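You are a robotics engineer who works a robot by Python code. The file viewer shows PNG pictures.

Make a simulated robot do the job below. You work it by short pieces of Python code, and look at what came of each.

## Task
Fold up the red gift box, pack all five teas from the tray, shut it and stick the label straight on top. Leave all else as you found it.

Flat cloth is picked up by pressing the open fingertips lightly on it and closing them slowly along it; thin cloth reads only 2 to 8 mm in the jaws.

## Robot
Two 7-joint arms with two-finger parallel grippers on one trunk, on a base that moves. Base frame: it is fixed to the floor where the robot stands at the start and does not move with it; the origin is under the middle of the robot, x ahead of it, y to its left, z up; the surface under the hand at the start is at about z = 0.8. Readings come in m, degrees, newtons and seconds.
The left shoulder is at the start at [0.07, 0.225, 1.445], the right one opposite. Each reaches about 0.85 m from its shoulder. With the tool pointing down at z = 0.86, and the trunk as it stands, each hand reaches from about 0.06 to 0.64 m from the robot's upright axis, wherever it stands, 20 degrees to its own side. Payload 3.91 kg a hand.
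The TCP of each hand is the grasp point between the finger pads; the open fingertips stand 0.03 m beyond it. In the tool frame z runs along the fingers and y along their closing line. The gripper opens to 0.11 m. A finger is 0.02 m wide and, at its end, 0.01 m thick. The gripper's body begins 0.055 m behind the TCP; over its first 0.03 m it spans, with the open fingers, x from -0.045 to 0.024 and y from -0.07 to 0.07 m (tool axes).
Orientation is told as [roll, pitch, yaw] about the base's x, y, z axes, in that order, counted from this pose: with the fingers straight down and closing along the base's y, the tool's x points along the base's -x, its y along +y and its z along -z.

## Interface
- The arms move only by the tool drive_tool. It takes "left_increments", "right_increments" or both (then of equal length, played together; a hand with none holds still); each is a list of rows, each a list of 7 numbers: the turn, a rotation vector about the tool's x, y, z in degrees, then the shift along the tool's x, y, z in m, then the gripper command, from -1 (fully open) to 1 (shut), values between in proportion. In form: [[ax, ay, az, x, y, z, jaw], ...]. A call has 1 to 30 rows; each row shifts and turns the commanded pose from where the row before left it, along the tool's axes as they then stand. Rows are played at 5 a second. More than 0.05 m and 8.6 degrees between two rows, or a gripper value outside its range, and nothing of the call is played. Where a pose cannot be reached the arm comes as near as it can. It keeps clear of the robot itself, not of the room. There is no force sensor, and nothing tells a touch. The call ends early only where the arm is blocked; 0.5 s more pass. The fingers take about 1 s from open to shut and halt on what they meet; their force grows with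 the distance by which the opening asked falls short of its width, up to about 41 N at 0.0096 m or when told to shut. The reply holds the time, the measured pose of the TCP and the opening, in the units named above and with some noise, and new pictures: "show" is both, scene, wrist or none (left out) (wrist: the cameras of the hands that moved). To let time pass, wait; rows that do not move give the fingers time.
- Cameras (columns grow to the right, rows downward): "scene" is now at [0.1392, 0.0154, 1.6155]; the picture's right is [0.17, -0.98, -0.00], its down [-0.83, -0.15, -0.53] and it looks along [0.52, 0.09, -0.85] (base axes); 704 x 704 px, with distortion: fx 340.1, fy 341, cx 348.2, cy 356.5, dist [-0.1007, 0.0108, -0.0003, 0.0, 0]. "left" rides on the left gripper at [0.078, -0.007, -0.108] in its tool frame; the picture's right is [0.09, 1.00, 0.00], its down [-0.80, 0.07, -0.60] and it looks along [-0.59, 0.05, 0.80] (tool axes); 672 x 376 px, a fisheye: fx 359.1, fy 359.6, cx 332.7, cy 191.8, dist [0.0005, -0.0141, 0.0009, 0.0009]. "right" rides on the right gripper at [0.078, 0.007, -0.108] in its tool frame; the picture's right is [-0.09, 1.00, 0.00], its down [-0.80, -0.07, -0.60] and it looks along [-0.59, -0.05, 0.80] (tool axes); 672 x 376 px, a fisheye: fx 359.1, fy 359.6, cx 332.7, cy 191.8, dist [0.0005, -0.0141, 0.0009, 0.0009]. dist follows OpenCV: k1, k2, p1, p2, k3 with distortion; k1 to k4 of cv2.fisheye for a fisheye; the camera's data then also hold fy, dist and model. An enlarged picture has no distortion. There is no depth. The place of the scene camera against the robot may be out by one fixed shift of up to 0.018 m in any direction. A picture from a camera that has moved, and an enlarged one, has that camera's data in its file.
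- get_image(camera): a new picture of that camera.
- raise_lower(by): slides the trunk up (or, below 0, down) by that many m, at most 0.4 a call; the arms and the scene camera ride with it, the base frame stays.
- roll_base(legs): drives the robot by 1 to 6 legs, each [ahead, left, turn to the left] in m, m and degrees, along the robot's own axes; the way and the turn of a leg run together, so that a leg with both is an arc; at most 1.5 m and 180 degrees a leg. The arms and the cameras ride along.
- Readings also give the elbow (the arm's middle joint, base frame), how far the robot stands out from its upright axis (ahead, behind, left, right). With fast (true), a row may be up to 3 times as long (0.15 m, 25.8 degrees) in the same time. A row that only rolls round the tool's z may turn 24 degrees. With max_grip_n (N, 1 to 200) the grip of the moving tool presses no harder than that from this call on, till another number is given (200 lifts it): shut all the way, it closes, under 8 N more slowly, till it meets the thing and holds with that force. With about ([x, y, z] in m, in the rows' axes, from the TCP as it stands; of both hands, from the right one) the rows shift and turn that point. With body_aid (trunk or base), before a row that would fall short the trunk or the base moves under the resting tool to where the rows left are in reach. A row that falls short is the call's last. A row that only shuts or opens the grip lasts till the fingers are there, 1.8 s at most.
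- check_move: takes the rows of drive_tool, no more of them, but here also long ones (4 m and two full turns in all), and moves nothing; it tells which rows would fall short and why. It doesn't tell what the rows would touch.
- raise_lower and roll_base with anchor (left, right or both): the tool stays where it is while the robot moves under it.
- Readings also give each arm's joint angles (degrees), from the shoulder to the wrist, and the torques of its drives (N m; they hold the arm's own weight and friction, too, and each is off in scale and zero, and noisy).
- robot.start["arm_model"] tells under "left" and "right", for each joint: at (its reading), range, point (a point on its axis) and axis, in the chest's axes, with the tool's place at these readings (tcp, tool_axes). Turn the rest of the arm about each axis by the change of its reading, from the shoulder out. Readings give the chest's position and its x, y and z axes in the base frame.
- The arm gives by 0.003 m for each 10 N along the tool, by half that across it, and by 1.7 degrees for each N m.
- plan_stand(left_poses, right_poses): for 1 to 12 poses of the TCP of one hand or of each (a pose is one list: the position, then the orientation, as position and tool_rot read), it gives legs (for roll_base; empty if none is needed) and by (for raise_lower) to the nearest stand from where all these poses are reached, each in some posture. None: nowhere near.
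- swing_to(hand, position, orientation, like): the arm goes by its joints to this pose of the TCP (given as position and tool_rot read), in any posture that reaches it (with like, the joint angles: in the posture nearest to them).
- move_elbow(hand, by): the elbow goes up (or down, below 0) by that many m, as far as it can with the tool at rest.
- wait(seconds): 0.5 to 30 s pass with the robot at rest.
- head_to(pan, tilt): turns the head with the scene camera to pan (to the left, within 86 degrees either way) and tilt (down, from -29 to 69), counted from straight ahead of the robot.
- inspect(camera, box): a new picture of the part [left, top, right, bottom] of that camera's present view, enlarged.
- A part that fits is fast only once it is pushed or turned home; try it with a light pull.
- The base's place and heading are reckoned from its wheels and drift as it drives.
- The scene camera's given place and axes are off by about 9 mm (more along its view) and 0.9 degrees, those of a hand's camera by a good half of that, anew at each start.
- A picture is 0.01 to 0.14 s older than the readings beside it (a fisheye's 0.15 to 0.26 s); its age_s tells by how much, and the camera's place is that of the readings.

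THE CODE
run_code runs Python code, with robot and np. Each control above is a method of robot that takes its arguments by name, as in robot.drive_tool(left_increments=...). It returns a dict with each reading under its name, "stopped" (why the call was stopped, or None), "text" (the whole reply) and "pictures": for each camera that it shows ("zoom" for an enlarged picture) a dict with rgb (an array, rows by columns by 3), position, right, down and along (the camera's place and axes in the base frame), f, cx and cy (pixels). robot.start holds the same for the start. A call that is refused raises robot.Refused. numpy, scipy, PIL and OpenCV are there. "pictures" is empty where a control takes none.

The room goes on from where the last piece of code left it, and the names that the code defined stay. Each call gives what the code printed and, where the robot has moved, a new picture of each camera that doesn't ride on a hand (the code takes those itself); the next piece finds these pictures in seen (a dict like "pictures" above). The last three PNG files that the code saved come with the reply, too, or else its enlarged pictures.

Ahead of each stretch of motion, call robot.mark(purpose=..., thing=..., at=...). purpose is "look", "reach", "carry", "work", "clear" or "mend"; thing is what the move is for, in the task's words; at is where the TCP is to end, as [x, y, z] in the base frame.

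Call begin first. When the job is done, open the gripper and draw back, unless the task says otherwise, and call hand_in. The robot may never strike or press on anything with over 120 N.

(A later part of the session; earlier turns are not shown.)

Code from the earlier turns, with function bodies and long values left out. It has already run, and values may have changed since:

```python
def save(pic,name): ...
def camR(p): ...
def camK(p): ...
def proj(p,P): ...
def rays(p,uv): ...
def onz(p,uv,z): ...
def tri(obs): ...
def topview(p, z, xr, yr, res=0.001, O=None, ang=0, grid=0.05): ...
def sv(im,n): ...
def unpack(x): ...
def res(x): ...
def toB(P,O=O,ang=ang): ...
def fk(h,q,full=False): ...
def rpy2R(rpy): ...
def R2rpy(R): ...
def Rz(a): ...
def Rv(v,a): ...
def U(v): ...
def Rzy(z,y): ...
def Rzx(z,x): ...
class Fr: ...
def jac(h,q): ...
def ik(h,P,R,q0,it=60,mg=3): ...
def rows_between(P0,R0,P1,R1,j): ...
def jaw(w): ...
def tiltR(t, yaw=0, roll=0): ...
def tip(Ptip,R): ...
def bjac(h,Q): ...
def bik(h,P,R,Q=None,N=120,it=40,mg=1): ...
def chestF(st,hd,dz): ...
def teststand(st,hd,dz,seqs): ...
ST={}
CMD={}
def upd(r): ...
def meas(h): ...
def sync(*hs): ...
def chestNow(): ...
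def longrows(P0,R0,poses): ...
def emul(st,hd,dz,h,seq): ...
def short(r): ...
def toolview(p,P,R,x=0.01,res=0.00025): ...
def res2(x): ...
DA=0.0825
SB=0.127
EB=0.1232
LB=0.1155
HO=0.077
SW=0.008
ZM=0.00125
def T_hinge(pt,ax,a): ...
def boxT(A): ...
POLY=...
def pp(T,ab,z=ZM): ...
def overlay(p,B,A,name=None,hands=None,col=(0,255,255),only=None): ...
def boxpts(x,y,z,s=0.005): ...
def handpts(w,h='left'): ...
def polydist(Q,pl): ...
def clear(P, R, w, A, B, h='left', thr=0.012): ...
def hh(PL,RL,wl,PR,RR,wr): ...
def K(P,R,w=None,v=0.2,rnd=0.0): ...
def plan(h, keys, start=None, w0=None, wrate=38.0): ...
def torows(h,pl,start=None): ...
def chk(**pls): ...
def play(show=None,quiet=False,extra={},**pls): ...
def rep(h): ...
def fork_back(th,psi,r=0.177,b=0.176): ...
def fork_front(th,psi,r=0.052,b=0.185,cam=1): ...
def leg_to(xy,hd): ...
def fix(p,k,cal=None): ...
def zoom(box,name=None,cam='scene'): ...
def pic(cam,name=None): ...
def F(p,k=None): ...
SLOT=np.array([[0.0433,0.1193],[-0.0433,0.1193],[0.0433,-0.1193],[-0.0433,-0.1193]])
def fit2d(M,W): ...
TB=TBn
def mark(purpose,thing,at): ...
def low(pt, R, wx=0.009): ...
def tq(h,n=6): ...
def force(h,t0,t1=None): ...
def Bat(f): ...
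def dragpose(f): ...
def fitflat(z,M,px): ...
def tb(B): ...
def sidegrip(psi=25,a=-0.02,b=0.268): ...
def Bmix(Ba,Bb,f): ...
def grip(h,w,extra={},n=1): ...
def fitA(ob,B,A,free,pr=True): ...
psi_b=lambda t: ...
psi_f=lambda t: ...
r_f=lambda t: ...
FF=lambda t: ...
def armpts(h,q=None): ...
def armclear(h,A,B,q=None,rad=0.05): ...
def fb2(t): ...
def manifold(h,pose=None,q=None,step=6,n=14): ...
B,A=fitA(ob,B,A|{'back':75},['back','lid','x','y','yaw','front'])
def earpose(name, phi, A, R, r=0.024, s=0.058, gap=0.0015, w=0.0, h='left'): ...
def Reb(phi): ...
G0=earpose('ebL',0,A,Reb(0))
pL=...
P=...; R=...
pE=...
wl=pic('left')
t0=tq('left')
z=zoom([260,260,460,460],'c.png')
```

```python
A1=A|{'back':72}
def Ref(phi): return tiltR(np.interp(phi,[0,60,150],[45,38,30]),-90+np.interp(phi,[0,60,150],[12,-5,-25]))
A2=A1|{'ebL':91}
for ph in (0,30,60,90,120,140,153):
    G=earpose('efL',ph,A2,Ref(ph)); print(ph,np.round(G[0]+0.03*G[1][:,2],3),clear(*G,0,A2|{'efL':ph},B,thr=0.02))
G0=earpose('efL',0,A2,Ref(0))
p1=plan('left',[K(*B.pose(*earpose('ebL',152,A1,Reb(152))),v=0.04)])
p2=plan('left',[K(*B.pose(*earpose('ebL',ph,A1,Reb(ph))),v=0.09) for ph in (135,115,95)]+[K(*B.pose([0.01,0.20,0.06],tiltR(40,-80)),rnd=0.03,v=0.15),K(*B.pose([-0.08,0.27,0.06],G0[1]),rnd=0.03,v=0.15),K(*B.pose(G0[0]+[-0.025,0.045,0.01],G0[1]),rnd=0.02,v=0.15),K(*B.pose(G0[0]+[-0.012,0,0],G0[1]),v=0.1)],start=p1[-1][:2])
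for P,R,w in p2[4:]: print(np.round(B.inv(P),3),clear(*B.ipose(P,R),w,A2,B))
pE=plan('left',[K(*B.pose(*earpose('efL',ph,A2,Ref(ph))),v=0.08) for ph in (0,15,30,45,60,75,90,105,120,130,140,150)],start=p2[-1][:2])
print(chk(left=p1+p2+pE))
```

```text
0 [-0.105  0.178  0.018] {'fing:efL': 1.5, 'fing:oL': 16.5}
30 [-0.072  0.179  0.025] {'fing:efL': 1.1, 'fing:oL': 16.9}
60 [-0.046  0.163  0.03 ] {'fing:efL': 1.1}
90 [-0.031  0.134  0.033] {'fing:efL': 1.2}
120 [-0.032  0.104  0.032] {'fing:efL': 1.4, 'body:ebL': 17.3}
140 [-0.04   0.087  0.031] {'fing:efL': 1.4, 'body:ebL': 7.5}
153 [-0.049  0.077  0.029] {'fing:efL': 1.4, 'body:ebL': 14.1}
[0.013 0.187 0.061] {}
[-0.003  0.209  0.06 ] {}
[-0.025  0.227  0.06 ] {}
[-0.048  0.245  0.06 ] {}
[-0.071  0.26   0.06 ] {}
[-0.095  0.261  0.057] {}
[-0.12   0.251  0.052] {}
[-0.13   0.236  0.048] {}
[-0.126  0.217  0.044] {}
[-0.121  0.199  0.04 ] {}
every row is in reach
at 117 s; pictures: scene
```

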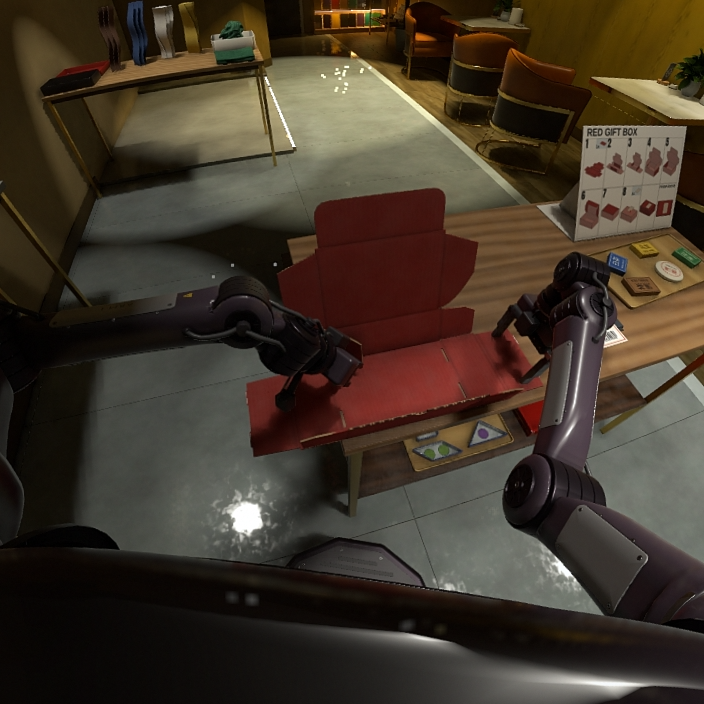

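```python
play(left=p1,quiet=True)
mark('reach','red gift box left front ear',p2[-1][0])
play(left=p2)
z=zoom([260,260,460,460],'c.png'); overlay(F(z),B,A2,'a.png'); wl=pic('left'); overlay(F(wl),B,A2,'b.png')
```

```text
left err mm [-2.4  2.8  2.7] deg [ 0.4  0.3 -0.4] w 0.0 q [48.2, 81.6, -104.6, 140.2, -3.0, -22.5, 49.5] tq [6.44, 7.49, 2.75, 4.87, 0.91, 0.53, -0.02] elb [-0.026  0.516  0.358]
at 121 s; pictures: scene, c.png, a.png, b.png
```

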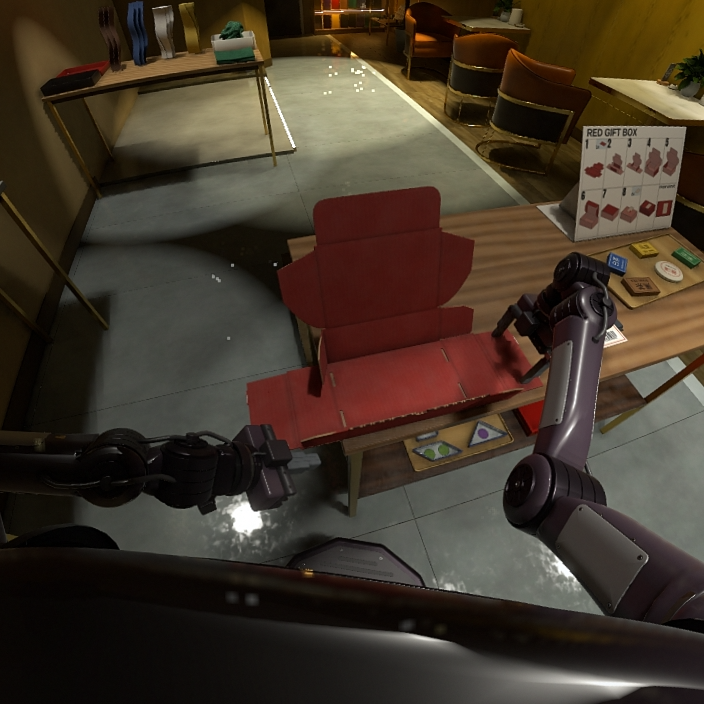

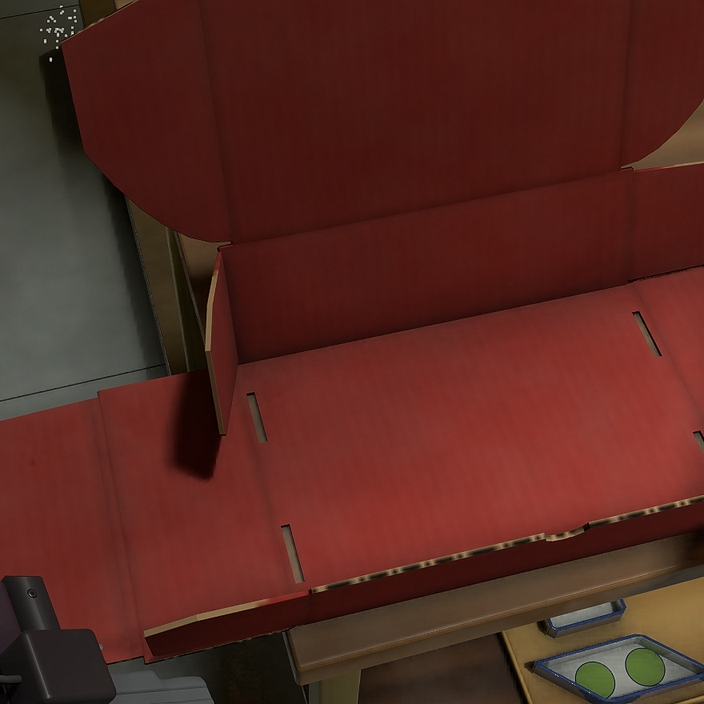

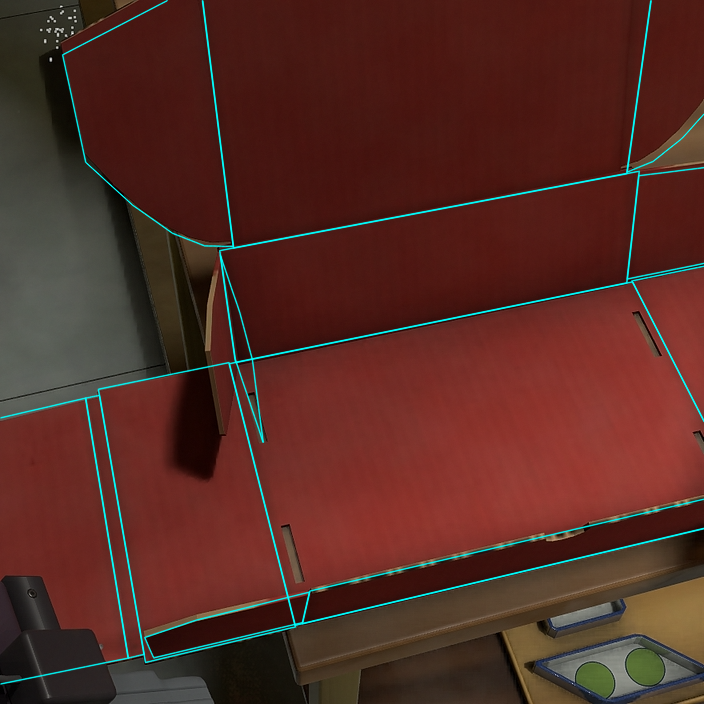

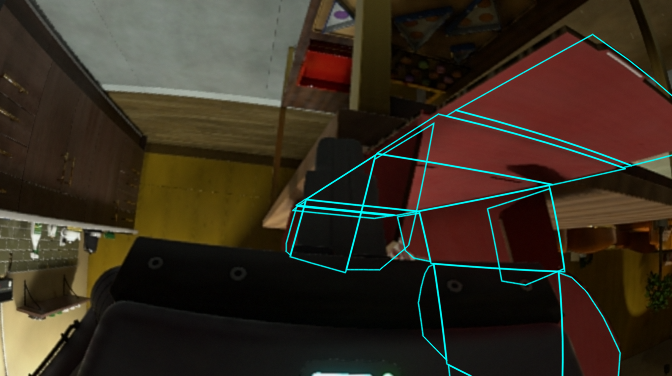

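```python
ob=[(z,'dL',(0.289,0.184),(62,46)),(z,'lid',(0.162,LB),(231,242)),(z,'lid',(0.162,-LB),(622,167)),(z,'ebL',(0.1423,0.1995),(207,349)),(z,'ebL',(0.0855,0.1985),(223,434)),
(z,'base',SLOT[0],(257,417)),(z,'base',SLOT[1],(292,554)),(z,'base',SLOT[2],(647,334)),(z,'front',(-0.16,EB),(309,592))]
B,A=fitA(ob,B,A|{'back':71,'ebL':75},['back','lid','x','y','yaw','front','ebL'])
```

```text
(array([ 0.098 , -0.1302]), np.float64(-1.25)) {'back': np.float64(66.8), 'front': np.float64(78.9), 'efL': 0, 'lid': np.float64(6.9), 'ebL': np.float64(75.1)} res [ 0  0  0 -2  0  0  0 -1  0  3  0  0  0 -1  0  1  1  0]
at 121 s; pictures: none, as the robot has not moved
```

```python
def Ref(phi): return tiltR(np.interp(phi,[0,60,120,170],[45,38,27,22]),-90+np.interp(phi,[0,60,120,170],[12,-5,-15,-35]))
for ph in (90,120,140,153,160,168):
    G=earpose('efL',ph,A,Ref(ph)); print(ph,np.round(G[0]+0.03*G[1][:,2],3),clear(*G,0,A|{'efL':ph},B,thr=0.02))
pE=plan('left',[K(*B.pose(*earpose('efL',ph,A,Ref(ph))),v=0.08) for ph in (0,15,30,45,60,75,90,105,120,130,140,150,158,166)])
print(chk(left=pE))
```

```text
90 [-0.031  0.135  0.033] {'fing:efL': 1.3}
120 [-0.031  0.105  0.032] {'fing:efL': 1.3, 'body:ebL': 11.9}
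140 [-0.04   0.087  0.031] {'fing:efL': 1.2}
153 [-0.049  0.077  0.029] {'fing:efL': 1.2}
160 [-0.054  0.073  0.028] {'fing:efL': 1.1}
168 [-0.061  0.068  0.026] {'fing:front': 13.2, 'fing:efL': 1.1}
every row is in reach
at 121 s; pictures: scene
```

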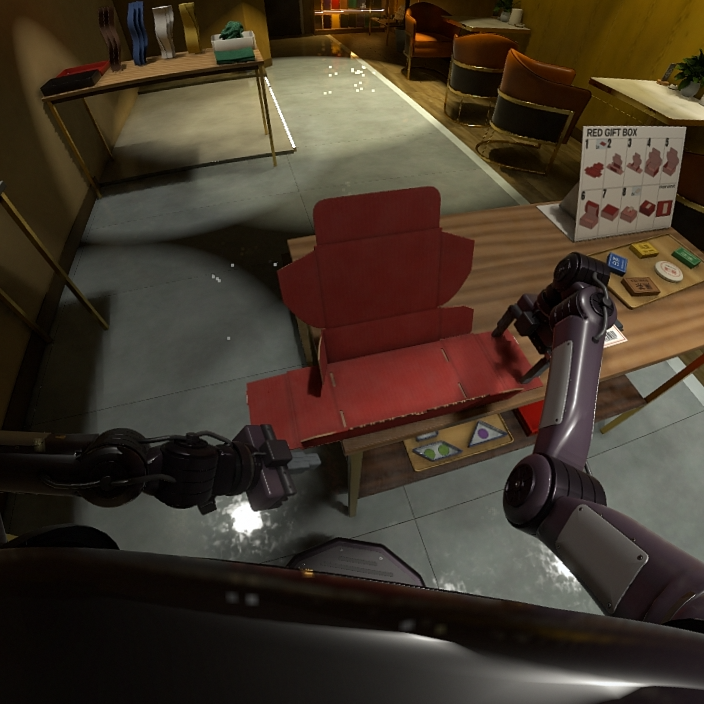

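```python
mark('work','red gift box left front ear',pE[-1][0])
play(left=pE)
z=zoom([280,330,460,510],'c.png'); overlay(F(z),B,A|{'efL':166},'a.png'); wl=pic('left'); overlay(F(wl),B,A|{'efL':166},'b.png')
```

```text
left err mm [-0.8  2.2 -0.3] deg [0.6 0.2 0.1] w 0.0 q [76.5, 36.8, -93.7, 107.3, -63.3, -1.4, 56.5] tq [17.17, 0.45, 6.16, 1.69, 0.57, 0.33, -0.07] elb [0.111 0.314 0.344]
at 124 s; pictures: scene, c.png, a.png, b.png
```

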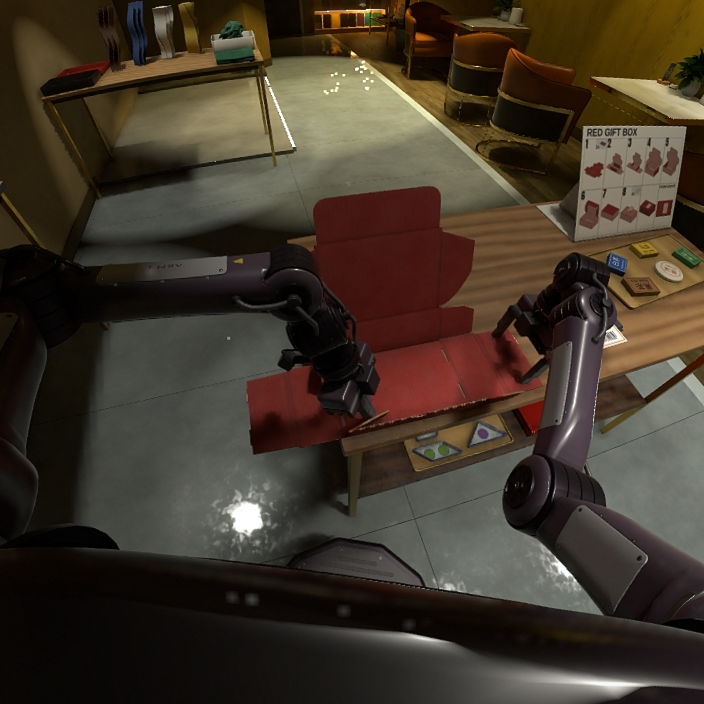

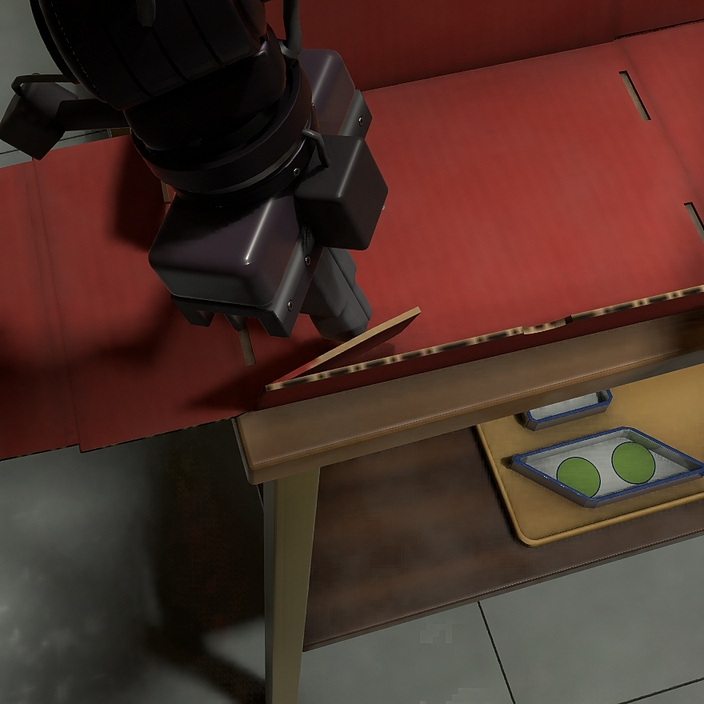

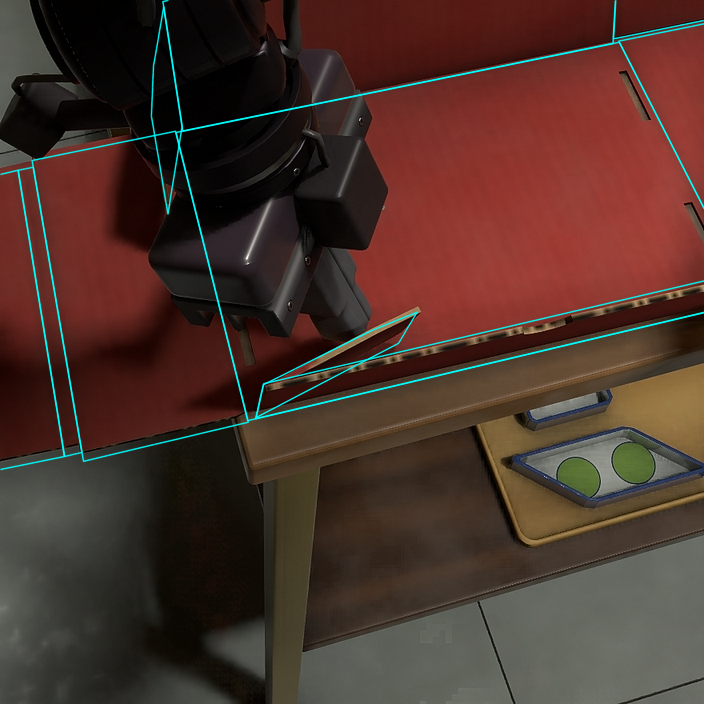

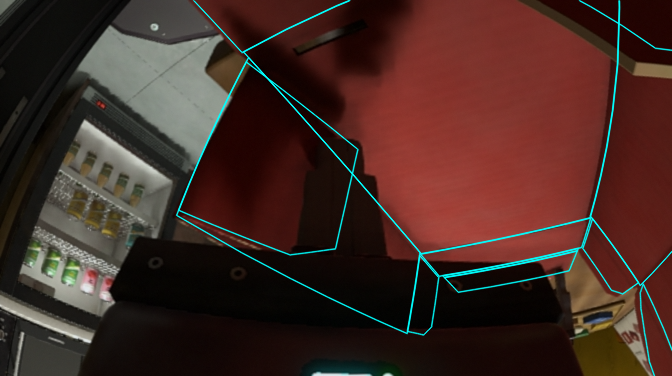

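```python
ob=[(z,'efL',(-0.1423,0.1995),(418,310)),(z,'base',SLOT[2],(635,95)),(z,'front',(-0.16,EB),(268,387)),(z,'oL',(-0.0833,0.204),(80,451)),(z,'front',(-0.16,0.011),(525,329))]
B,A3=fitA(ob,B,A|{'efL':163},['x','y','yaw','front','efL'])
upd(robot.wait(seconds=5))
A|={'front':77,'efL':90}
def Reb(phi): return tiltR(np.interp(phi,[0,60,120,170],[48,40,30,28]),-90+np.interp(phi,[0,60,120,170],[-8,10,25,50]))
for ph in (75,90,120,140,153,160,168):
    G=earpose('ebL',ph,A,Reb(ph)); print(ph,np.round(G[0]+0.03*G[1][:,2],3),clear(*G,0,A|{'ebL':ph},B,thr=0.02))
G0=earpose('ebL',70,A,Reb(75))
p2=plan('left',[K(*B.pose(*earpose('efL',ph,A,Ref(ph))),v=0.09) for ph in (150,130,110,90)]+[K(*B.pose([-0.015,0.185,0.06],tiltR(34,-90)),rnd=0.015,v=0.12),K(*B.pose(G0[0]+[0,0.012,0],G0[1]),v=0.1)])
print(chk(left=p2))
mark('reach','red gift box left back ear',p2[-1][0])
play(left=p2)
z=zoom([260,280,460,480],'c.png'); overlay(F(z),B,A,'a.png'); wl=pic('left'); overlay(F(wl),B,A,'b.png')
```

```text
(array([ 0.1014, -0.1318]), np.float64(-1.58)) {'back': np.float64(66.8), 'front': np.float64(74.4), 'efL': np.float64(164.9), 'lid': np.float64(6.9), 'ebL': np.float64(75.1)} res [ 0  0  0  0 -2  1  3  0  0  0]
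75 [0.045 0.151 0.041] {'fing:ebL': 1.5}
90 [0.039 0.136 0.043] {'fing:ebL': 1.5}
120 [0.041 0.103 0.042] {'fing:ebL': 1.4}
140 [0.05  0.086 0.038] {'fing:ebL': 1.4}
153 [0.058 0.076 0.035] {'fing:ebL': 1.4, 'body:dL': 20.0}
160 [0.063 0.072 0.033] {'fing:back': 19.6, 'fing:ebL': 1.2, 'body:lid': 17.9, 'body:dL': 16.7}
168 [0.07  0.068 0.03 ] {'fing:back': 12.8, 'fing:ebL': 1.4, 'body:lid': 14.2, 'body:dL': 13.0}
every row is in reach
left err mm [0.1 0.5 0.7] deg [ 0.4  0.3 -0.3] w 0.0 q [65.6, 70.1, -88.7, 118.5, -37.4, -8.6, 72.9] tq [13.9, 3.94, 5.89, 1.84, 0.84, 0.27, -0.01] elb [0.035 0.471 0.354]
at 131 s; pictures: scene, c.png, a.png, b.png
```

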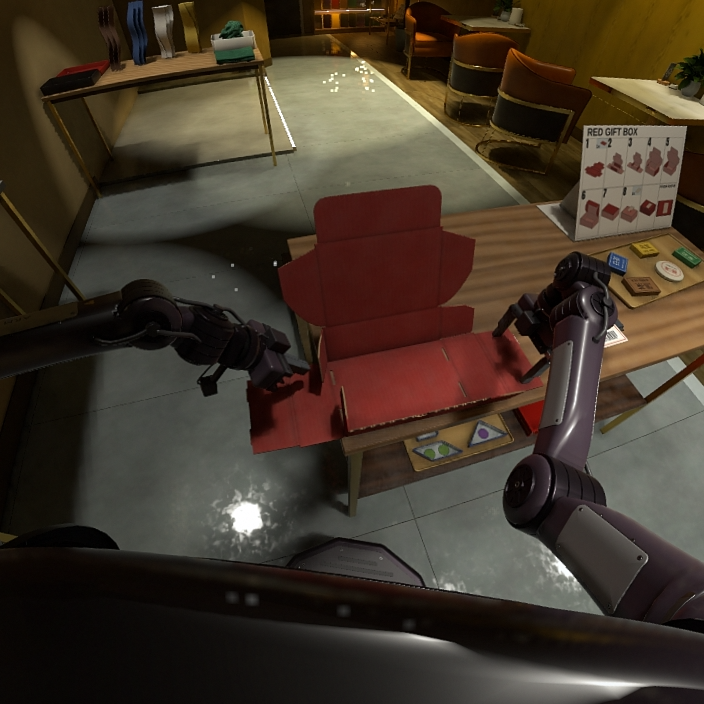

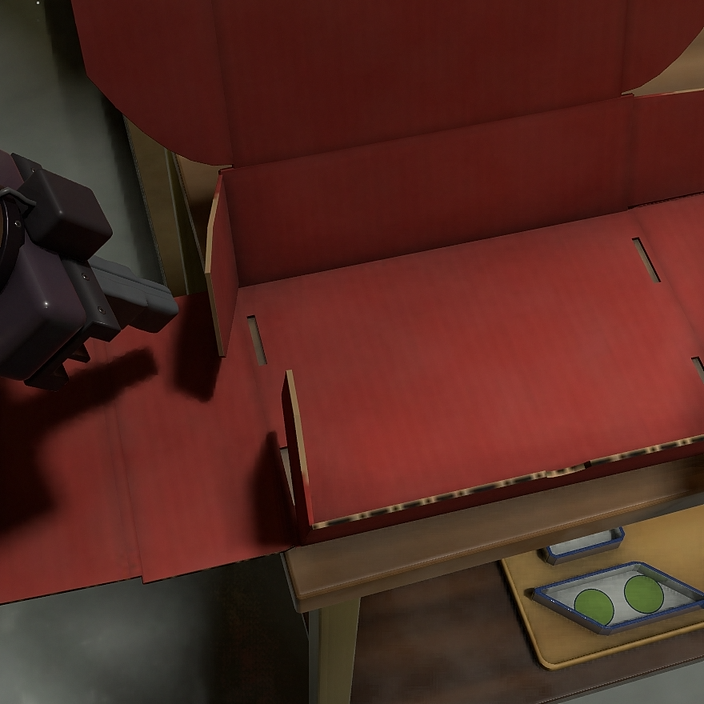

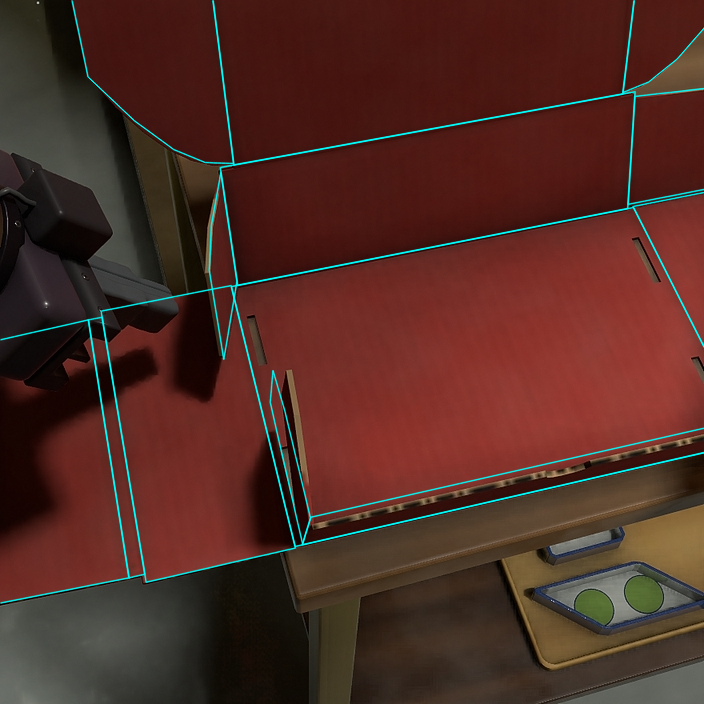

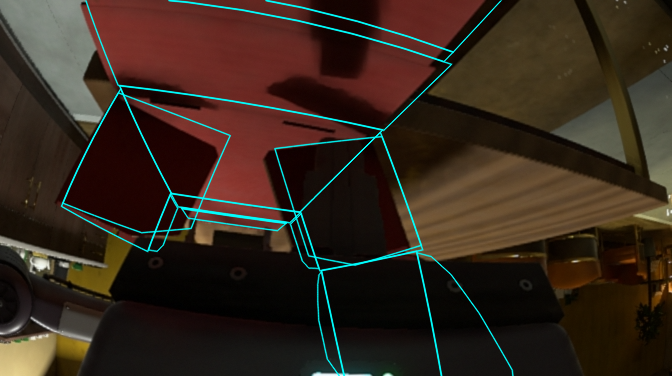

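```python
ob=[(z,'lid',(0.162,LB),(232,165)),(z,'lid',(0.162,-LB),(622,95)),(z,'ebL',(0.1423,0.1995),(207,273)),(z,'ebL',(0.0855,0.1985),(222,356)),(z,'efL',(-0.1423,0.1995),(289,371)),
(z,'base',SLOT[0],(257,340)),(z,'base',SLOT[2],(646,259)),(z,'front',(-0.16,EB),(314,526)),(z,'oL',(-0.0833,0.204),(143,582)),(z,'front',(-0.16,0.011),(548,474))]
B,A=fitA(ob,B,A|{'efL':95},['back','x','y','yaw','front','ebL','efL'])
```

```text
(array([ 0.1014, -0.1314]), np.float64(-1.56)) {'back': np.float64(67.5), 'front': np.float64(73.7), 'efL': np.float64(95.7), 'lid': np.float64(6.9), 'ebL': np.float64(74.6)} res [ 1 -1  1 -2  0 -1  0  4  0  1  0 -1  0  1 -2  1  2  0 -1 -1]
at 131 s; pictures: none, as the robot has not moved
```

```python
pE=plan('left',[K(*B.pose(*earpose('ebL',ph,A,Reb(ph))),v=0.09) for ph in (75,90,105,120,135,148,156,162)])
for P,R,w in pE:
    c={k:v for k,v in clear(*B.ipose(P,R),w,A,B).items() if 'ebL' not in k}
    if c: print(c)
print(chk(left=pE))
mark('work','red gift box left back ear',pE[-1][0])
play(left=pE)
z=zoom([280,280,460,460],'c.png'); overlay(F(z),B,A|{'ebL':160},'a.png')
```

```text
every row is in reach
left err mm [-0.4  3.3  2.2] deg [0.2 0.1 0. ] w 0.0 q [69.3, 38.8, -85.8, 106.7, -61.5, -36.2, 123.6] tq [18.72, 1.37, 6.19, 1.88, 0.73, -0.47, -0.07] elb [0.103 0.331 0.317]
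at 133 s; pictures: scene, c.png, a.png
```

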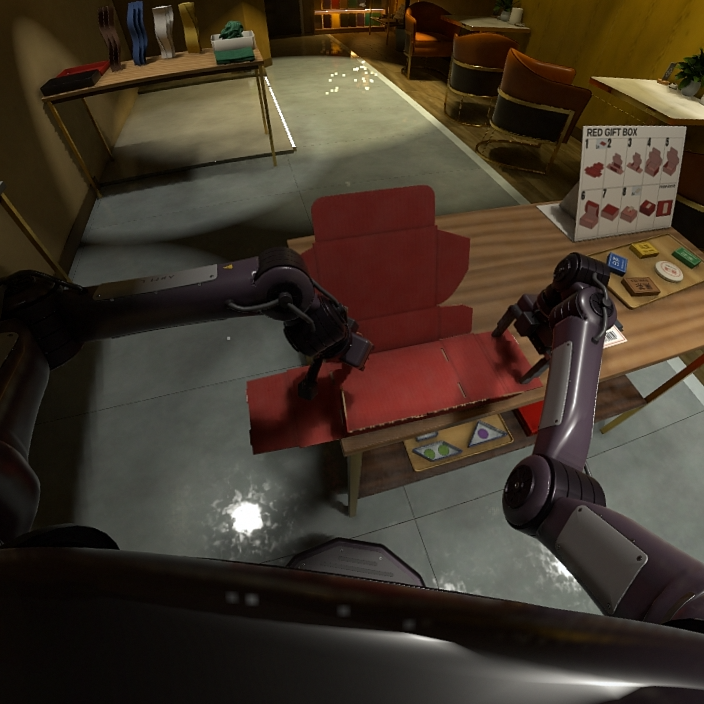

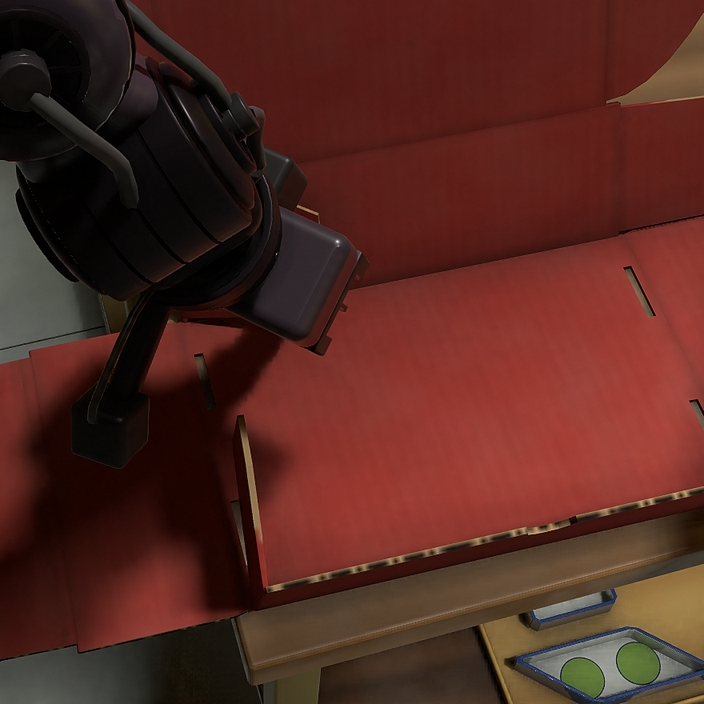

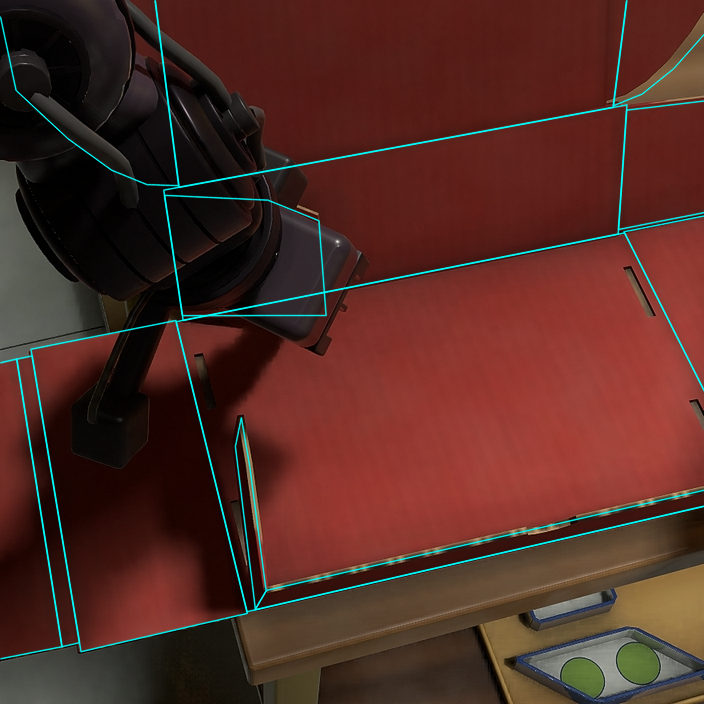

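```python
upd(robot.wait(seconds=6))
A|={'ebL':92,'back':66}
DISP=np.array([[0.063,-0.62,0],[0.174,-0.498,0.075]])
_clear=clear
def clear(P,R,w,A,B,h='left',thr=0.012):
    out=_clear(P,R,w,A,B,h,thr)
    for part,pts in handpts(w,h).items():
        Wt=TB.inv(B.p(pts@R.T+P)); dd=np.linalg.norm(np.maximum(np.maximum(DISP[0]-[0.033,0,0]-Wt,Wt-DISP[1]),0),axis=1).min()
        if dd<thr: out[part+':disp']=round(float(dd)*1000,1)
    return out
def earpinch(th,lean=42,r=0.022,b=-0.158):
    rr=np.array([np.cos(np.radians(th)),0,np.sin(np.radians(th))]); d=np.array([0,1,0])*np.sin(np.radians(lean))-rr*np.cos(np.radians(lean))
    return tip(np.array([DA,b,ZM])+r*rr,Rzx(d,-rr))
for th in (66,78,90): print(th,clear(*earpinch(th),0.003 if th>66 else 0.03,A|{'back':th},B,'right',0.02))
def sidept(n,o,s,i,d,a=0.0):
    sb=1 if n=='L' else -1; T=boxT({'o'+n:o,'s'+n:s,'i'+n:i})['i'+n]; return pp(T,[(a,sb*(SB+HO+SW+d))])[0],-T[:3,2]
Lseq=[tip([-0.06,0.27,-0.03],tiltR(45,-90)),tip([-0.06,0.2,0.11],tiltR(45,-80)),tip([-0.06,0.10,0.12],tiltR(30,-60,-30)),tip([-0.06,0.07,0.07],tiltR(15,-20,-70)),tip([-0.04,0.11,0.03],tiltR(0,-90))]
seqs=[('ear','right',[B.pose(*earpinch(t)) for t in (66,90)]),('side','left',[B.pose(*p) for p in Lseq])]
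for st,hd,dz in [((-0.331,0.088),-23.7,-0.24),((-0.38,-0.05),-8,-0.24),((-0.38,-0.14),0,-0.24),((-0.38,-0.14),0,-0.16)]:
    print(st,hd,dz); teststand(st,hd,dz,seqs)
```

```text
66 {'fing:ebR': 15.0, 'fing:table': 5.1, 'body:dR': 15.1, 'cam:disp': 16.0}
78 {'fing:ebR': 1.5, 'fing:oR': 15.2, 'fing:table': 13.8, 'body:dR': 15.1, 'cam:disp': 12.4}
90 {'fing:ebR': 1.5, 'fing:oR': 15.3, 'fing:table': 16.6, 'body:dR': 15.1, 'cam:disp': 11.5}
(-0.331, 0.088) -23.7 -0.24
ear
   none 0.052
   [  60   -1   44   20  -27 -102  -99] m=13 n=75 elb=[-0.12 -0.26  0.27]
side
   [-35  53   8 118 -55  -1  22] m=26 n=84 elb=[-0.16  0.52  0.25]
   [-17  39  15 140 -80 -17  58] m=4 n=85 elb=[-0.15  0.46  0.18]
   [  16   23  -55  135   73 -106  -75] m=9 n=99 elb=[-0.06  0.33  0.14]
   [ 123    1 -131  117  -47    0  132] m=16 n=63 elb=[0.05 0.15 0.56]
   [ 103   19 -121  107  -61    4  108] m=23 n=28 elb=[0.11 0.23 0.46]
(-0.38, -0.05) -8 -0.24
ear
   [  64    3   39   11    0 -105  -97] m=9 n=68 elb=[-0.08 -0.35  0.29]
   [  84   33 -114   55  -46   50   29] m=33 n=80 elb=[-0.11 -0.47  0.37]
side
   [ 55  76 -91  98 -37  29  27] m=46 n=62 elb=[-0.17  0.44  0.35]
   [  3  72 -10 122 -60  11  49] m=22 n=85 elb=[-0.22  0.44  0.31]
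   [ 66  57 -70 129 -68 -17  70] m=15 n=89 elb=[-0.08  0.38  0.34]
   [ 104   24 -115  117  -64  -11   97] m=20 n=68 elb=[0.   0.23 0.47]
   [ 104   23 -123  103  -60    6   85] m=24 n=39 elb=[0.   0.22 0.46]
(-0.38, -0.14) 0 -0.24
ear
   [  82   17 -126   31  -57   74   38] m=21 n=56 elb=[-0.03 -0.44  0.35]
   [  81   45 -106   73  -43   35   39] m=41 n=80 elb=[-0.09 -0.56  0.36]
side
   [  72   68 -107   83  -43   40   18] m=40 n=56 elb=[-0.19  0.36  0.36]
   [ 59  81 -71 112 -52  27  43] m=32 n=71 elb=[-0.25  0.38  0.38]
   [ 66  63 -69 126 -65  -8  56] m=18 n=70 elb=[-0.17  0.34  0.35]
   [ 110   30 -123  121  -56   -9   85] m=23 n=65 elb=[-0.06  0.22  0.49]
   [  99   29 -118  103  -66    3   70] m=18 n=30 elb=[-0.05  0.22  0.44]
(-0.38, -0.14) 0 -0.16
ear
   [  55   -2   39   18   27  -99 -121] m=16 n=83 elb=[-0.06 -0.37  0.33]
   [  70   38 -104   60  -40   36   32] m=43 n=99 elb=[-0.08 -0.54  0.4 ]
side
   [ 55  58 -96  68 -43  41  10] m=41 n=75 elb=[-0.17  0.33  0.38]
   [ 52  76 -76 105 -45  24  36] m=39 n=74 elb=[-0.24  0.37  0.43]
   [ 44  60 -60 120 -60 -17  42] m=24 n=78 elb=[-0.19  0.33  0.37]
   [ -7   3 -22 116   0 -94 -70] m=21 n=76 elb=[-0.33  0.09  0.18]
   [  90   26 -122   95  -58   -2   67] m=25 n=72 elb=[-0.04  0.2   0.48]
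at 139 s; pictures: scene
```

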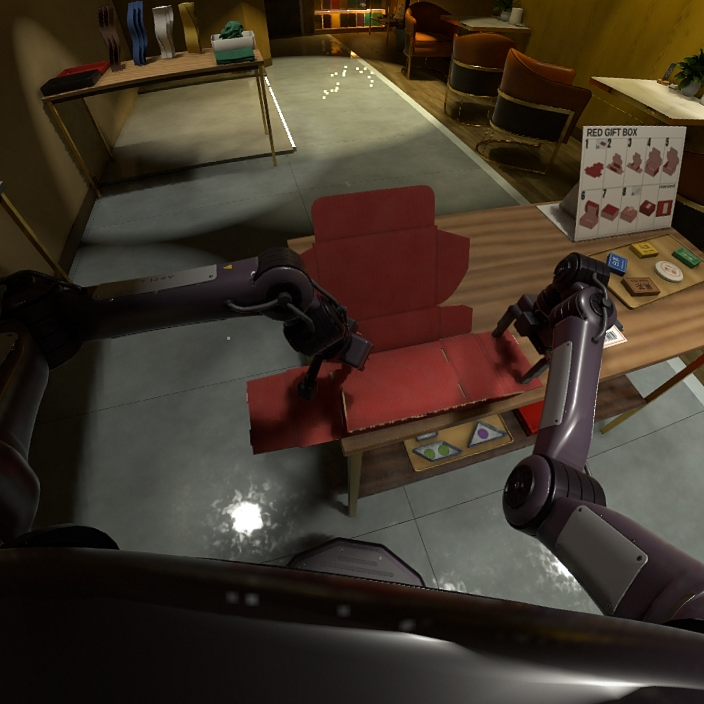

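```python
def leanR(lam,rho,n='L'):
    # jaws along a; lam: wrist leans outward (to the side n); rho: wrist leans to the front
    sb=1 if n=='L' else -1
    return Rv([0,1,0],-rho)@tiltR(lam,-90*sb)
def touch(R,w,c,nrm,k,A,gap=0.0015,h='left'):
    # the rear finger's tip at c + d*nrm, just touching panel k
    sy=np.sign(R[0,1]); off=R@[0,sy*(w/2+0.005),0.026] if w>0.01 else R@[0,0,0.026]
    f=handpts(w,h)['fing']; f=f[f[:,1]*sy>=0] if w>0.01 else f; f=f@R.T-off; T=boxT(A)[k]
    for d in np.arange(0.06,0.0,-0.0005):
        if polydist((f+c+nrm*d-T[:3,3])@T[:3,:3],POLY[k]).min()<gap: break
    return c+nrm*d-off,R
#        o   s   i   d     lam rho  w    front back
ROLL=[(0,0,0,0.045,62,0,0.09,74,83),(10,4,4,0.043,60,0,0.09,74,83),(22,9,8,0.04,56,0,0.09,74,83),(36,13,11,0.037,52,0,0.09,74,83),(50,17,14,0.035,46,4,0.09,74,83),(64,21,17,0.035,40,8,0.09,74,83),(78,25,21,0.035,34,13,0.09,74,83),
      (89,29,25,0.037,28,18,0.09,74,83),(90,39,36,0.04,22,20,0.088,74,83),(90,46,44,0.043,18,20,0.072,87,89),(90,56,54,0.047,14,15,0.068,87,89),(90,67,66,0.05,9,7,0.066,87,89),(90,78,77,0.052,4,0,0.066,87,89),(90,85,85,0.054,1,0,0.066,87,89),(90,90,90,0.055,-1,0,0.066,87,89)]
def rollA(r,n='L'): return {'o'+n:r[0],'s'+n:r[1],'i'+n:r[2]}
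def rollpose(r,aF=-0.018):
    c,nr=sidept('L',*r[:4],aF); return touch(leanR(r[4],r[5]),r[6],c,nr,'iL',rollA(r))
for r in ROLL:
    G=rollpose(r); AA=A|rollA(r)|{'front':r[7],'back':r[8],'lid':3}
    print(r[:3],np.round(G[0],3),clear(*G,r[6],AA,B,thr=0.012),round(hh(*G,r[6],*earpinch(r[8]),0.003),3))
```

```text
(0, 0, 0) [-0.068  0.28  -0.015] {'fing:iL': 1.3} 0.412
(10, 4, 4) [-0.068  0.28   0.026] {'fing:iL': 1.4} 0.409
(22, 9, 8) [-0.068  0.265  0.065] {'fing:iL': 1.2} 0.396
(36, 13, 11) [-0.068  0.244  0.095] {'fing:iL': 1.2} 0.379
(50, 17, 14) [-0.069  0.215  0.115] {'fing:iL': 1.1} 0.356
(64, 21, 17) [-0.07   0.181  0.128] {'fing:iL': 1.0} 0.329
(78, 25, 21) [-0.072  0.144  0.128] {'fing:iL': 1.4} 0.298
(89, 29, 25) [-0.073  0.112  0.12 ] {'fing:front': 2.2, 'fing:iL': 1.2} 0.269
(90, 39, 36) [-0.072  0.095  0.108] {'fing:front': 2.5, 'fing:iL': 1.1} 0.252
(90, 46, 44) [-0.065  0.086  0.103] {'fing:front': 2.4, 'fing:iL': 1.3} 0.243
(90, 56, 54) [-0.062  0.079  0.091] {'fing:front': 1.7, 'fing:iL': 1.1} 0.233
(90, 67, 66) [-0.059  0.079  0.077] {'fing:front': 3.2, 'fing:iL': 1.2} 0.227
(90, 78, 77) [-0.056  0.088  0.064] {'fing:front': 2.5, 'fing:iL': 1.2} 0.225
(90, 85, 85) [-0.056  0.098  0.054] {'fing:front': 2.4, 'fing:efL': 7.3, 'fing:sL': 10.3, 'fing:iL': 1.5} 0.227
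(90, 90, 90) [-0.056  0.107  0.049] {'fing:front': 2.5, 'fing:efL': 0.0, 'fing:oL': 9.4, 'fing:sL': 2.5, 'fing:iL': 1.4} 0.231
at 139 s; pictures: none, as the robot has not moved
```

```python
ROLL=[r if i>8 else r[:6]+(0.10,)+r[7:] for i,r in enumerate(ROLL)]
stC,hdC=(-0.355,-0.14),0
Cn=chestNow(); Cc=chestF(stC,hdC,Cn.o[2]-1.4452)
G=rollpose(ROLL[0]); preLc=B.pose(G[0]+[0,0.07,0.07],G[1])      # where the left hand should be after the step
preL=Cn.pose(*Cc.ipose(*preLc)); print(B.inv(preL[0]))
pL=plan('left',[K(*B.pose(*earpose('ebL',ph,A,Reb(ph))),v=0.1) for ph in (148,130,110,92)]+[K(*B.pose([0.02,0.21,0.08],tiltR(42,-85)),rnd=0.03),K(*preL,w=0.10)])
P,R=CMD['right']
pR=plan('right',[K(P+[0,0,0.14],R,v=0.12,w=0.05)]); pR=[(P,R,0.11)]*6+pR
print(chk(left=pL,right=pR))
for P,R,w in pL[5:]:
    c=clear(*B.ipose(P,R),w,A,B)
    if c: print(B.inv(P),c)
# hands riding with the base
lg=leg_to(TB.p([*stC,0]),TB.ang+hdC); print(lg)
x,y,h=ST['robot x, y, heading']
def ride(lg,f):
    th=np.radians(lg[2]*f); v=np.array(lg[:2])*f; s=np.sinc(th/2/np.pi); d=Rz(np.degrees(th/2))[:2,:2]@v*s
    F0=Fr([x,y,0],h); return F0,F0.sub([d[0],d[1],0],lg[2]*f)
for f in np.linspace(0,1,6):
    F0,F1=ride(lg,f); l=B.ipose(*F1.pose(*F0.ipose(*pL[-1][:2]))); r_=B.ipose(*F1.pose(*F0.ipose(*pR[-1][:2])))
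    print(round(f,1),np.round(TB.inv(F1.o)[:2],3),np.round(l[0],3),clear(*l,0.1,A,B,thr=0.03),np.round(r_[0],3),clear(*r_,0.05,A,B,'right',0.03))
```

```text
[0.0624 0.3902 0.0538]
right hand would fall short: row 9, 10, 11, 12 (row 9: joint 6 at its end (1 is at the shoulder); short by 0.017 m and 0.0 degrees; another posture of the arm reaches the last pose; with body_aid the robot looks for a place from which the rows are in reach)
[0.023578263064386287, -0.22975885524725473, 23.738522110951294]
0.0 [-0.331  0.088] [0.062 0.39  0.054] {} [-0.001 -0.254  0.164] {}
0.2 [-0.343  0.044] [0.034 0.386 0.054] {} [ 0.024 -0.261  0.164] {}
0.4 [-0.352 -0.002] [0.007 0.38  0.054] {} [ 0.05  -0.266  0.164] {}
0.6 [-0.357 -0.048] [-0.02   0.371  0.054] {} [ 0.076 -0.269  0.164] {}
0.8 [-0.358 -0.094] [-0.046  0.361  0.054] {} [ 0.103 -0.269  0.164] {}
1.0 [-0.355 -0.14 ] [-0.071  0.348  0.054] {} [ 0.129 -0.267  0.164] {}
at 139 s; pictures: scene
```

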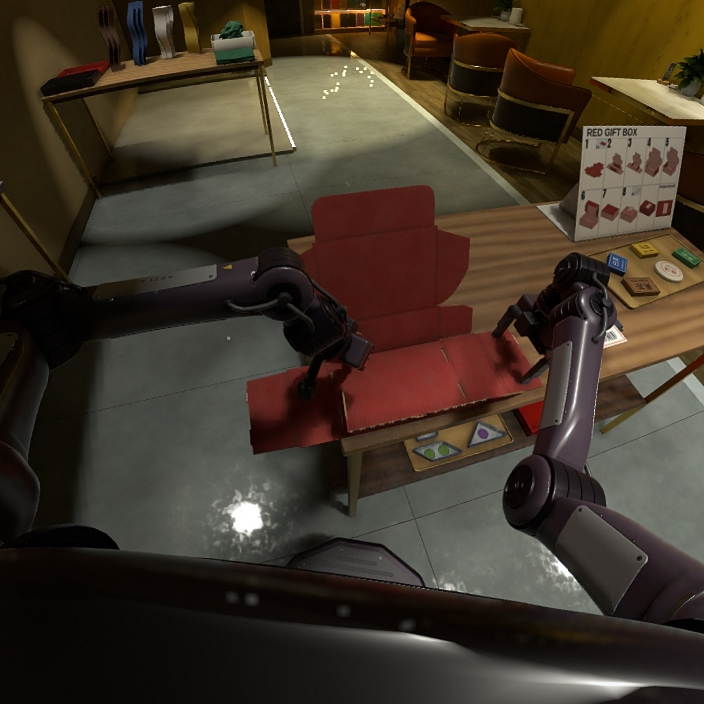

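```python
P,R=CMD['right']
upR=(P+B.R@[-0.03,-0.03,0.10],B.R@Rv([0,1,0],-22)@tiltR(22,90))
pR=[(P,R,0.11)]*6+plan('right',[K(P+[0,0,0.025],R,v=0.1,rnd=0.012),K(*upR,v=0.12,w=0.05)])
print(chk(left=pL,right=pR))
for P_,R_,w in pR[7:]: print(clear(*B.ipose(P_,R_),w,A,B,'right',0.02))
for f in np.linspace(0,1,6):
    F0,F1=ride(lg,f); r_=B.ipose(*F1.pose(*F0.ipose(*upR))); print(np.round(r_[0],3),clear(*r_,0.05,A,B,'right',0.03))
def emul2(C,h,first,seq):
    Cn=chestNow(); poses=list(first)+[Cn.pose(*C.ipose(P,R)) for P,R in seq]
    return robot.check_move(**{h+'_increments':longrows(*CMD[h],poses)})['text']
G=earpinch(66)
for dzz in (-0.24,-0.20):
  for stx in (-0.355,-0.33):
    C=chestF((stx,-0.14),0,dzz)
    print(dzz,stx,emul2(C,'right',[(P+[0,0,0.025],R),upR],[B.pose(G[0]-0.06*G[1][:,2],G[1]),B.pose(*G),B.pose(*earpinch(90))])[:200])
    print('   L',emul2(C,'left',[p[:2] for p in pL[3::3]]+[pL[-1][:2]],[B.pose(*rollpose(r)) for r in ROLL])[:200])
```

```text
right hand would fall short: row 11 (row 11: joint 6 at its end (1 is at the shoulder); short by 0.025 m and 6.0 degrees; another posture of the arm reaches the last pose; with body_aid the robot looks for a place from which the rows are in reach)
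{}
{}
{}
{}
[-0.031 -0.284  0.124] {}
[-0.003 -0.293  0.124] {}
[ 0.025 -0.3    0.124] {}
[ 0.055 -0.305  0.124] {}
[ 0.084 -0.307  0.124] {}
[ 0.114 -0.307  0.124] {}
-0.24 -0.355 right hand would fall short: row 2, 3, 4, 5 (row 2: joint 6 at its end (1 is at the shoulder); short by 0.021 m and 5.0 degrees; another posture of the arm reaches the last pose; with body_aid the rob
   L every row is in reach
-0.24 -0.33 right hand would fall short: row 2, 3, 4, 5 (row 2: joint 6 at its end (1 is at the shoulder); short by 0.021 m and 5.0 degrees; another posture of the arm reaches the last pose; with body_aid the rob
   L every row is in reach
-0.2 -0.355 right hand would fall short: row 2, 3, 4, 5 (row 2: joint 6 at its end (1 is at the shoulder); short by 0.021 m and 5.0 degrees; another posture of the arm reaches the last pose; with body_aid the rob
   L every row is in reach
-0.2 -0.33 right hand would fall short: row 2, 3, 4, 5 (row 2: joint 6 at its end (1 is at the shoulder); short by 0.021 m and 5.0 degrees; another posture of the arm reaches the last pose; with body_aid the rob
   L every row is in reach
at 139 s; pictures: scene
```

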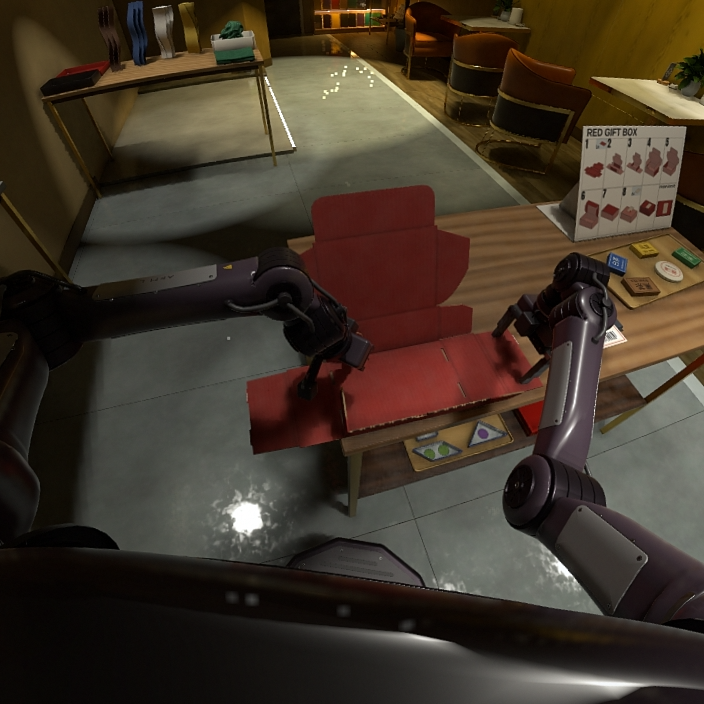

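```python
Cn=chestNow(); qn=np.array(ST['right_joint angles'])
G=earpinch(66); preRc=B.pose(G[0]-0.07*G[1][:,2]+[0,-0.02,0.03],G[1]); preR=Cn.pose(*Cc.ipose(*preRc)); print(B.inv(preR[0]),Cc.inv(preRc[0]))
Q,e,mg,pts=bik('right',*Cc.ipose(*preRc),N=200); ok=np.where(e<1e-3)[0]
for i in ok[np.argsort(Q[ok,2])][::14]: print(np.round(Q[i]),round(mg[i]))
print()
for fw,lam in ((40,15),(50,25),(60,30)):
    up=(P+B.R@[0,-0.02,0.10],B.R@Rv([0,1,0],-fw)@tiltR(lam,90)); Q1,e1,mg1,_=bik('right',*Cn.ipose(*up),Q=qn[None]); print(fw,lam,np.round(Q1[0]),e1, clear(*B.ipose(*up),0.05,A,B,'right',0.03))
    print(robot.check_move(right_increments=longrows(P,R,[(P+[0,0,0.025],R),up]))['text'][:100])
    for i,q,mg_,el in manifold('right',up,Q1[0],step=12,n=20)[:21:2]: print('   ',i,np.round(q),round(mg_),np.round(el,2))
```

```text
[ 0.0011 -0.2326  0.1187] [ 0.5714 -0.2395 -0.2856]
[ 101.   32. -146.   57.  -15.   78.   75.] 1
[  91.   19. -139.   31.  -74.   88.   20.] 8
[  91.   20. -139.   31.  -74.   88.   20.] 8
[  91.   20. -138.   32.  -73.   87.   21.] 9
[  91.   20. -138.   32.  -73.   87.   21.] 9
[  96.   28. -135.   45.  -54.   80.   41.] 12

40 15 [  35.  -22.   42.   96.   15. -102. -165.] [0.] {}
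right hand would fall short: row 2 (row 2: the arm would meet the robot's body; short by 0.016 m and
    -20 [  34.  -13.   29.   91.   55. -106. -192.] -20 [-0.17 -0.17  0.17]
    -18 [  34.  -13.   29.   91.   55. -106. -192.] -20 [-0.17 -0.17  0.17]
    -16 [  34.  -13.   29.   91.   55. -106. -192.] -20 [-0.17 -0.17  0.17]
    -14 [  34.  -13.   29.   91.   55. -106. -192.] -20 [-0.17 -0.17  0.17]
    -12 [  34.  -13.   29.   91.   55. -106. -192.] -20 [-0.17 -0.17  0.17]
    -10 [  34.  -13.   29.   91.   55. -106. -192.] -20 [-0.17 -0.17  0.17]
    -8 [  34.  -13.   29.   91.   55. -106. -192.] -20 [-0.17 -0.17  0.17]
    -6 [  34.  -13.   29.   91.   55. -106. -192.] -20 [-0.17 -0.17  0.17]
    -4 [  34.  -14.   30.   92.   52. -105. -190.] -18 [-0.17 -0.16  0.17]
    -2 [  34.  -18.   36.   94.   33. -103. -178.] -6 [-0.17 -0.14  0.18]
    1 [  37.  -23.   46.   96.    5. -102. -159.] 0 [-0.15 -0.12  0.19]
50 25 [  49.  -22.   64.   87.    4. -109. -171.] [0.0163] {}
right hand would fall short: row 2 (row 2: the arm would meet the robot's body; short by 0.029 m and
    -20 [  43.  -21.   51.   89.   33. -110. -192.] -20 [-0.14 -0.15  0.2 ]
    -18 [  43.  -21.   51.   89.   33. -110. -192.] -20 [-0.14 -0.15  0.2 ]
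    -16 [  43.  -21.   51.   89.   33. -110. -192.] -20 [-0.14 -0.15  0.2 ]
    -14 [  43.  -21.   51.   89.   33. -110. -192.] -20 [-0.14 -0.15  0.2 ]
    -12 [  43.  -21.   51.   89.   33. -110. -192.] -20 [-0.14 -0.15  0.2 ]
    -10 [  43.  -21.   51.   89.   33. -110. -192.] -20 [-0.14 -0.15  0.2 ]
    -8 [  43.  -21.   51.   89.   33. -110. -192.] -20 [-0.14 -0.15  0.2 ]
    -6 [  43.  -21.   51.   89.   33. -110. -192.] -20 [-0.14 -0.15  0.2 ]
    -4 [  43.  -21.   51.   89.   33. -110. -192.] -20 [-0.14 -0.15  0.2 ]
    -2 [  44.  -23.   56.   90.   22. -109. -184.] -12 [-0.13 -0.14  0.21]
    1 [  50.  -26.   69.   91.   -6. -108. -166.] -3 [-0.12 -0.13  0.23]
60 30 [  67.  -22.  101.   83.  -43. -114. -153.] [0.0033] {}
right hand would fall short: row 2 (row 2: the arm would meet the robot's body; short by 0.038 m and
    -20 [  52.  -24.   72.   87.   16. -112. -192.] -20 [-0.11 -0.14  0.24]
    -18 [  52.  -24.   72.   87.   16. -112. -192.] -20 [-0.11 -0.14  0.24]
    -16 [  52.  -24.   72.   87.   16. -112. -192.] -20 [-0.11 -0.14  0.24]
    -14 [  52.  -24.   72.   87.   16. -112. -192.] -20 [-0.11 -0.14  0.24]
    -12 [  52.  -24.   72.   87.   16. -112. -192.] -20 [-0.11 -0.14  0.24]
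    -10 [  52.  -24.   72.   87.   16. -112. -192.] -20 [-0.11 -0.14  0.24]
    -8 [  52.  -24.   72.   87.   16. -112. -192.] -20 [-0.11 -0.14  0.24]
    -6 [  53.  -24.   74.   87.   11. -111. -189.] -17 [-0.11 -0.14  0.24]
    -4 [  58.  -25.   83.   87.   -7. -111. -177.] -5 [-0.1  -0.14  0.26]
    -2 [  62.  -25.   92.   86.  -26. -112. -165.] -2 [-0.09 -0.15  0.27]
    1 [  69.  -21.  106.   82.  -52. -116. -147.] -1 [-0.08 -0.17  0.3 ]
at 139 s; pictures: scene
```

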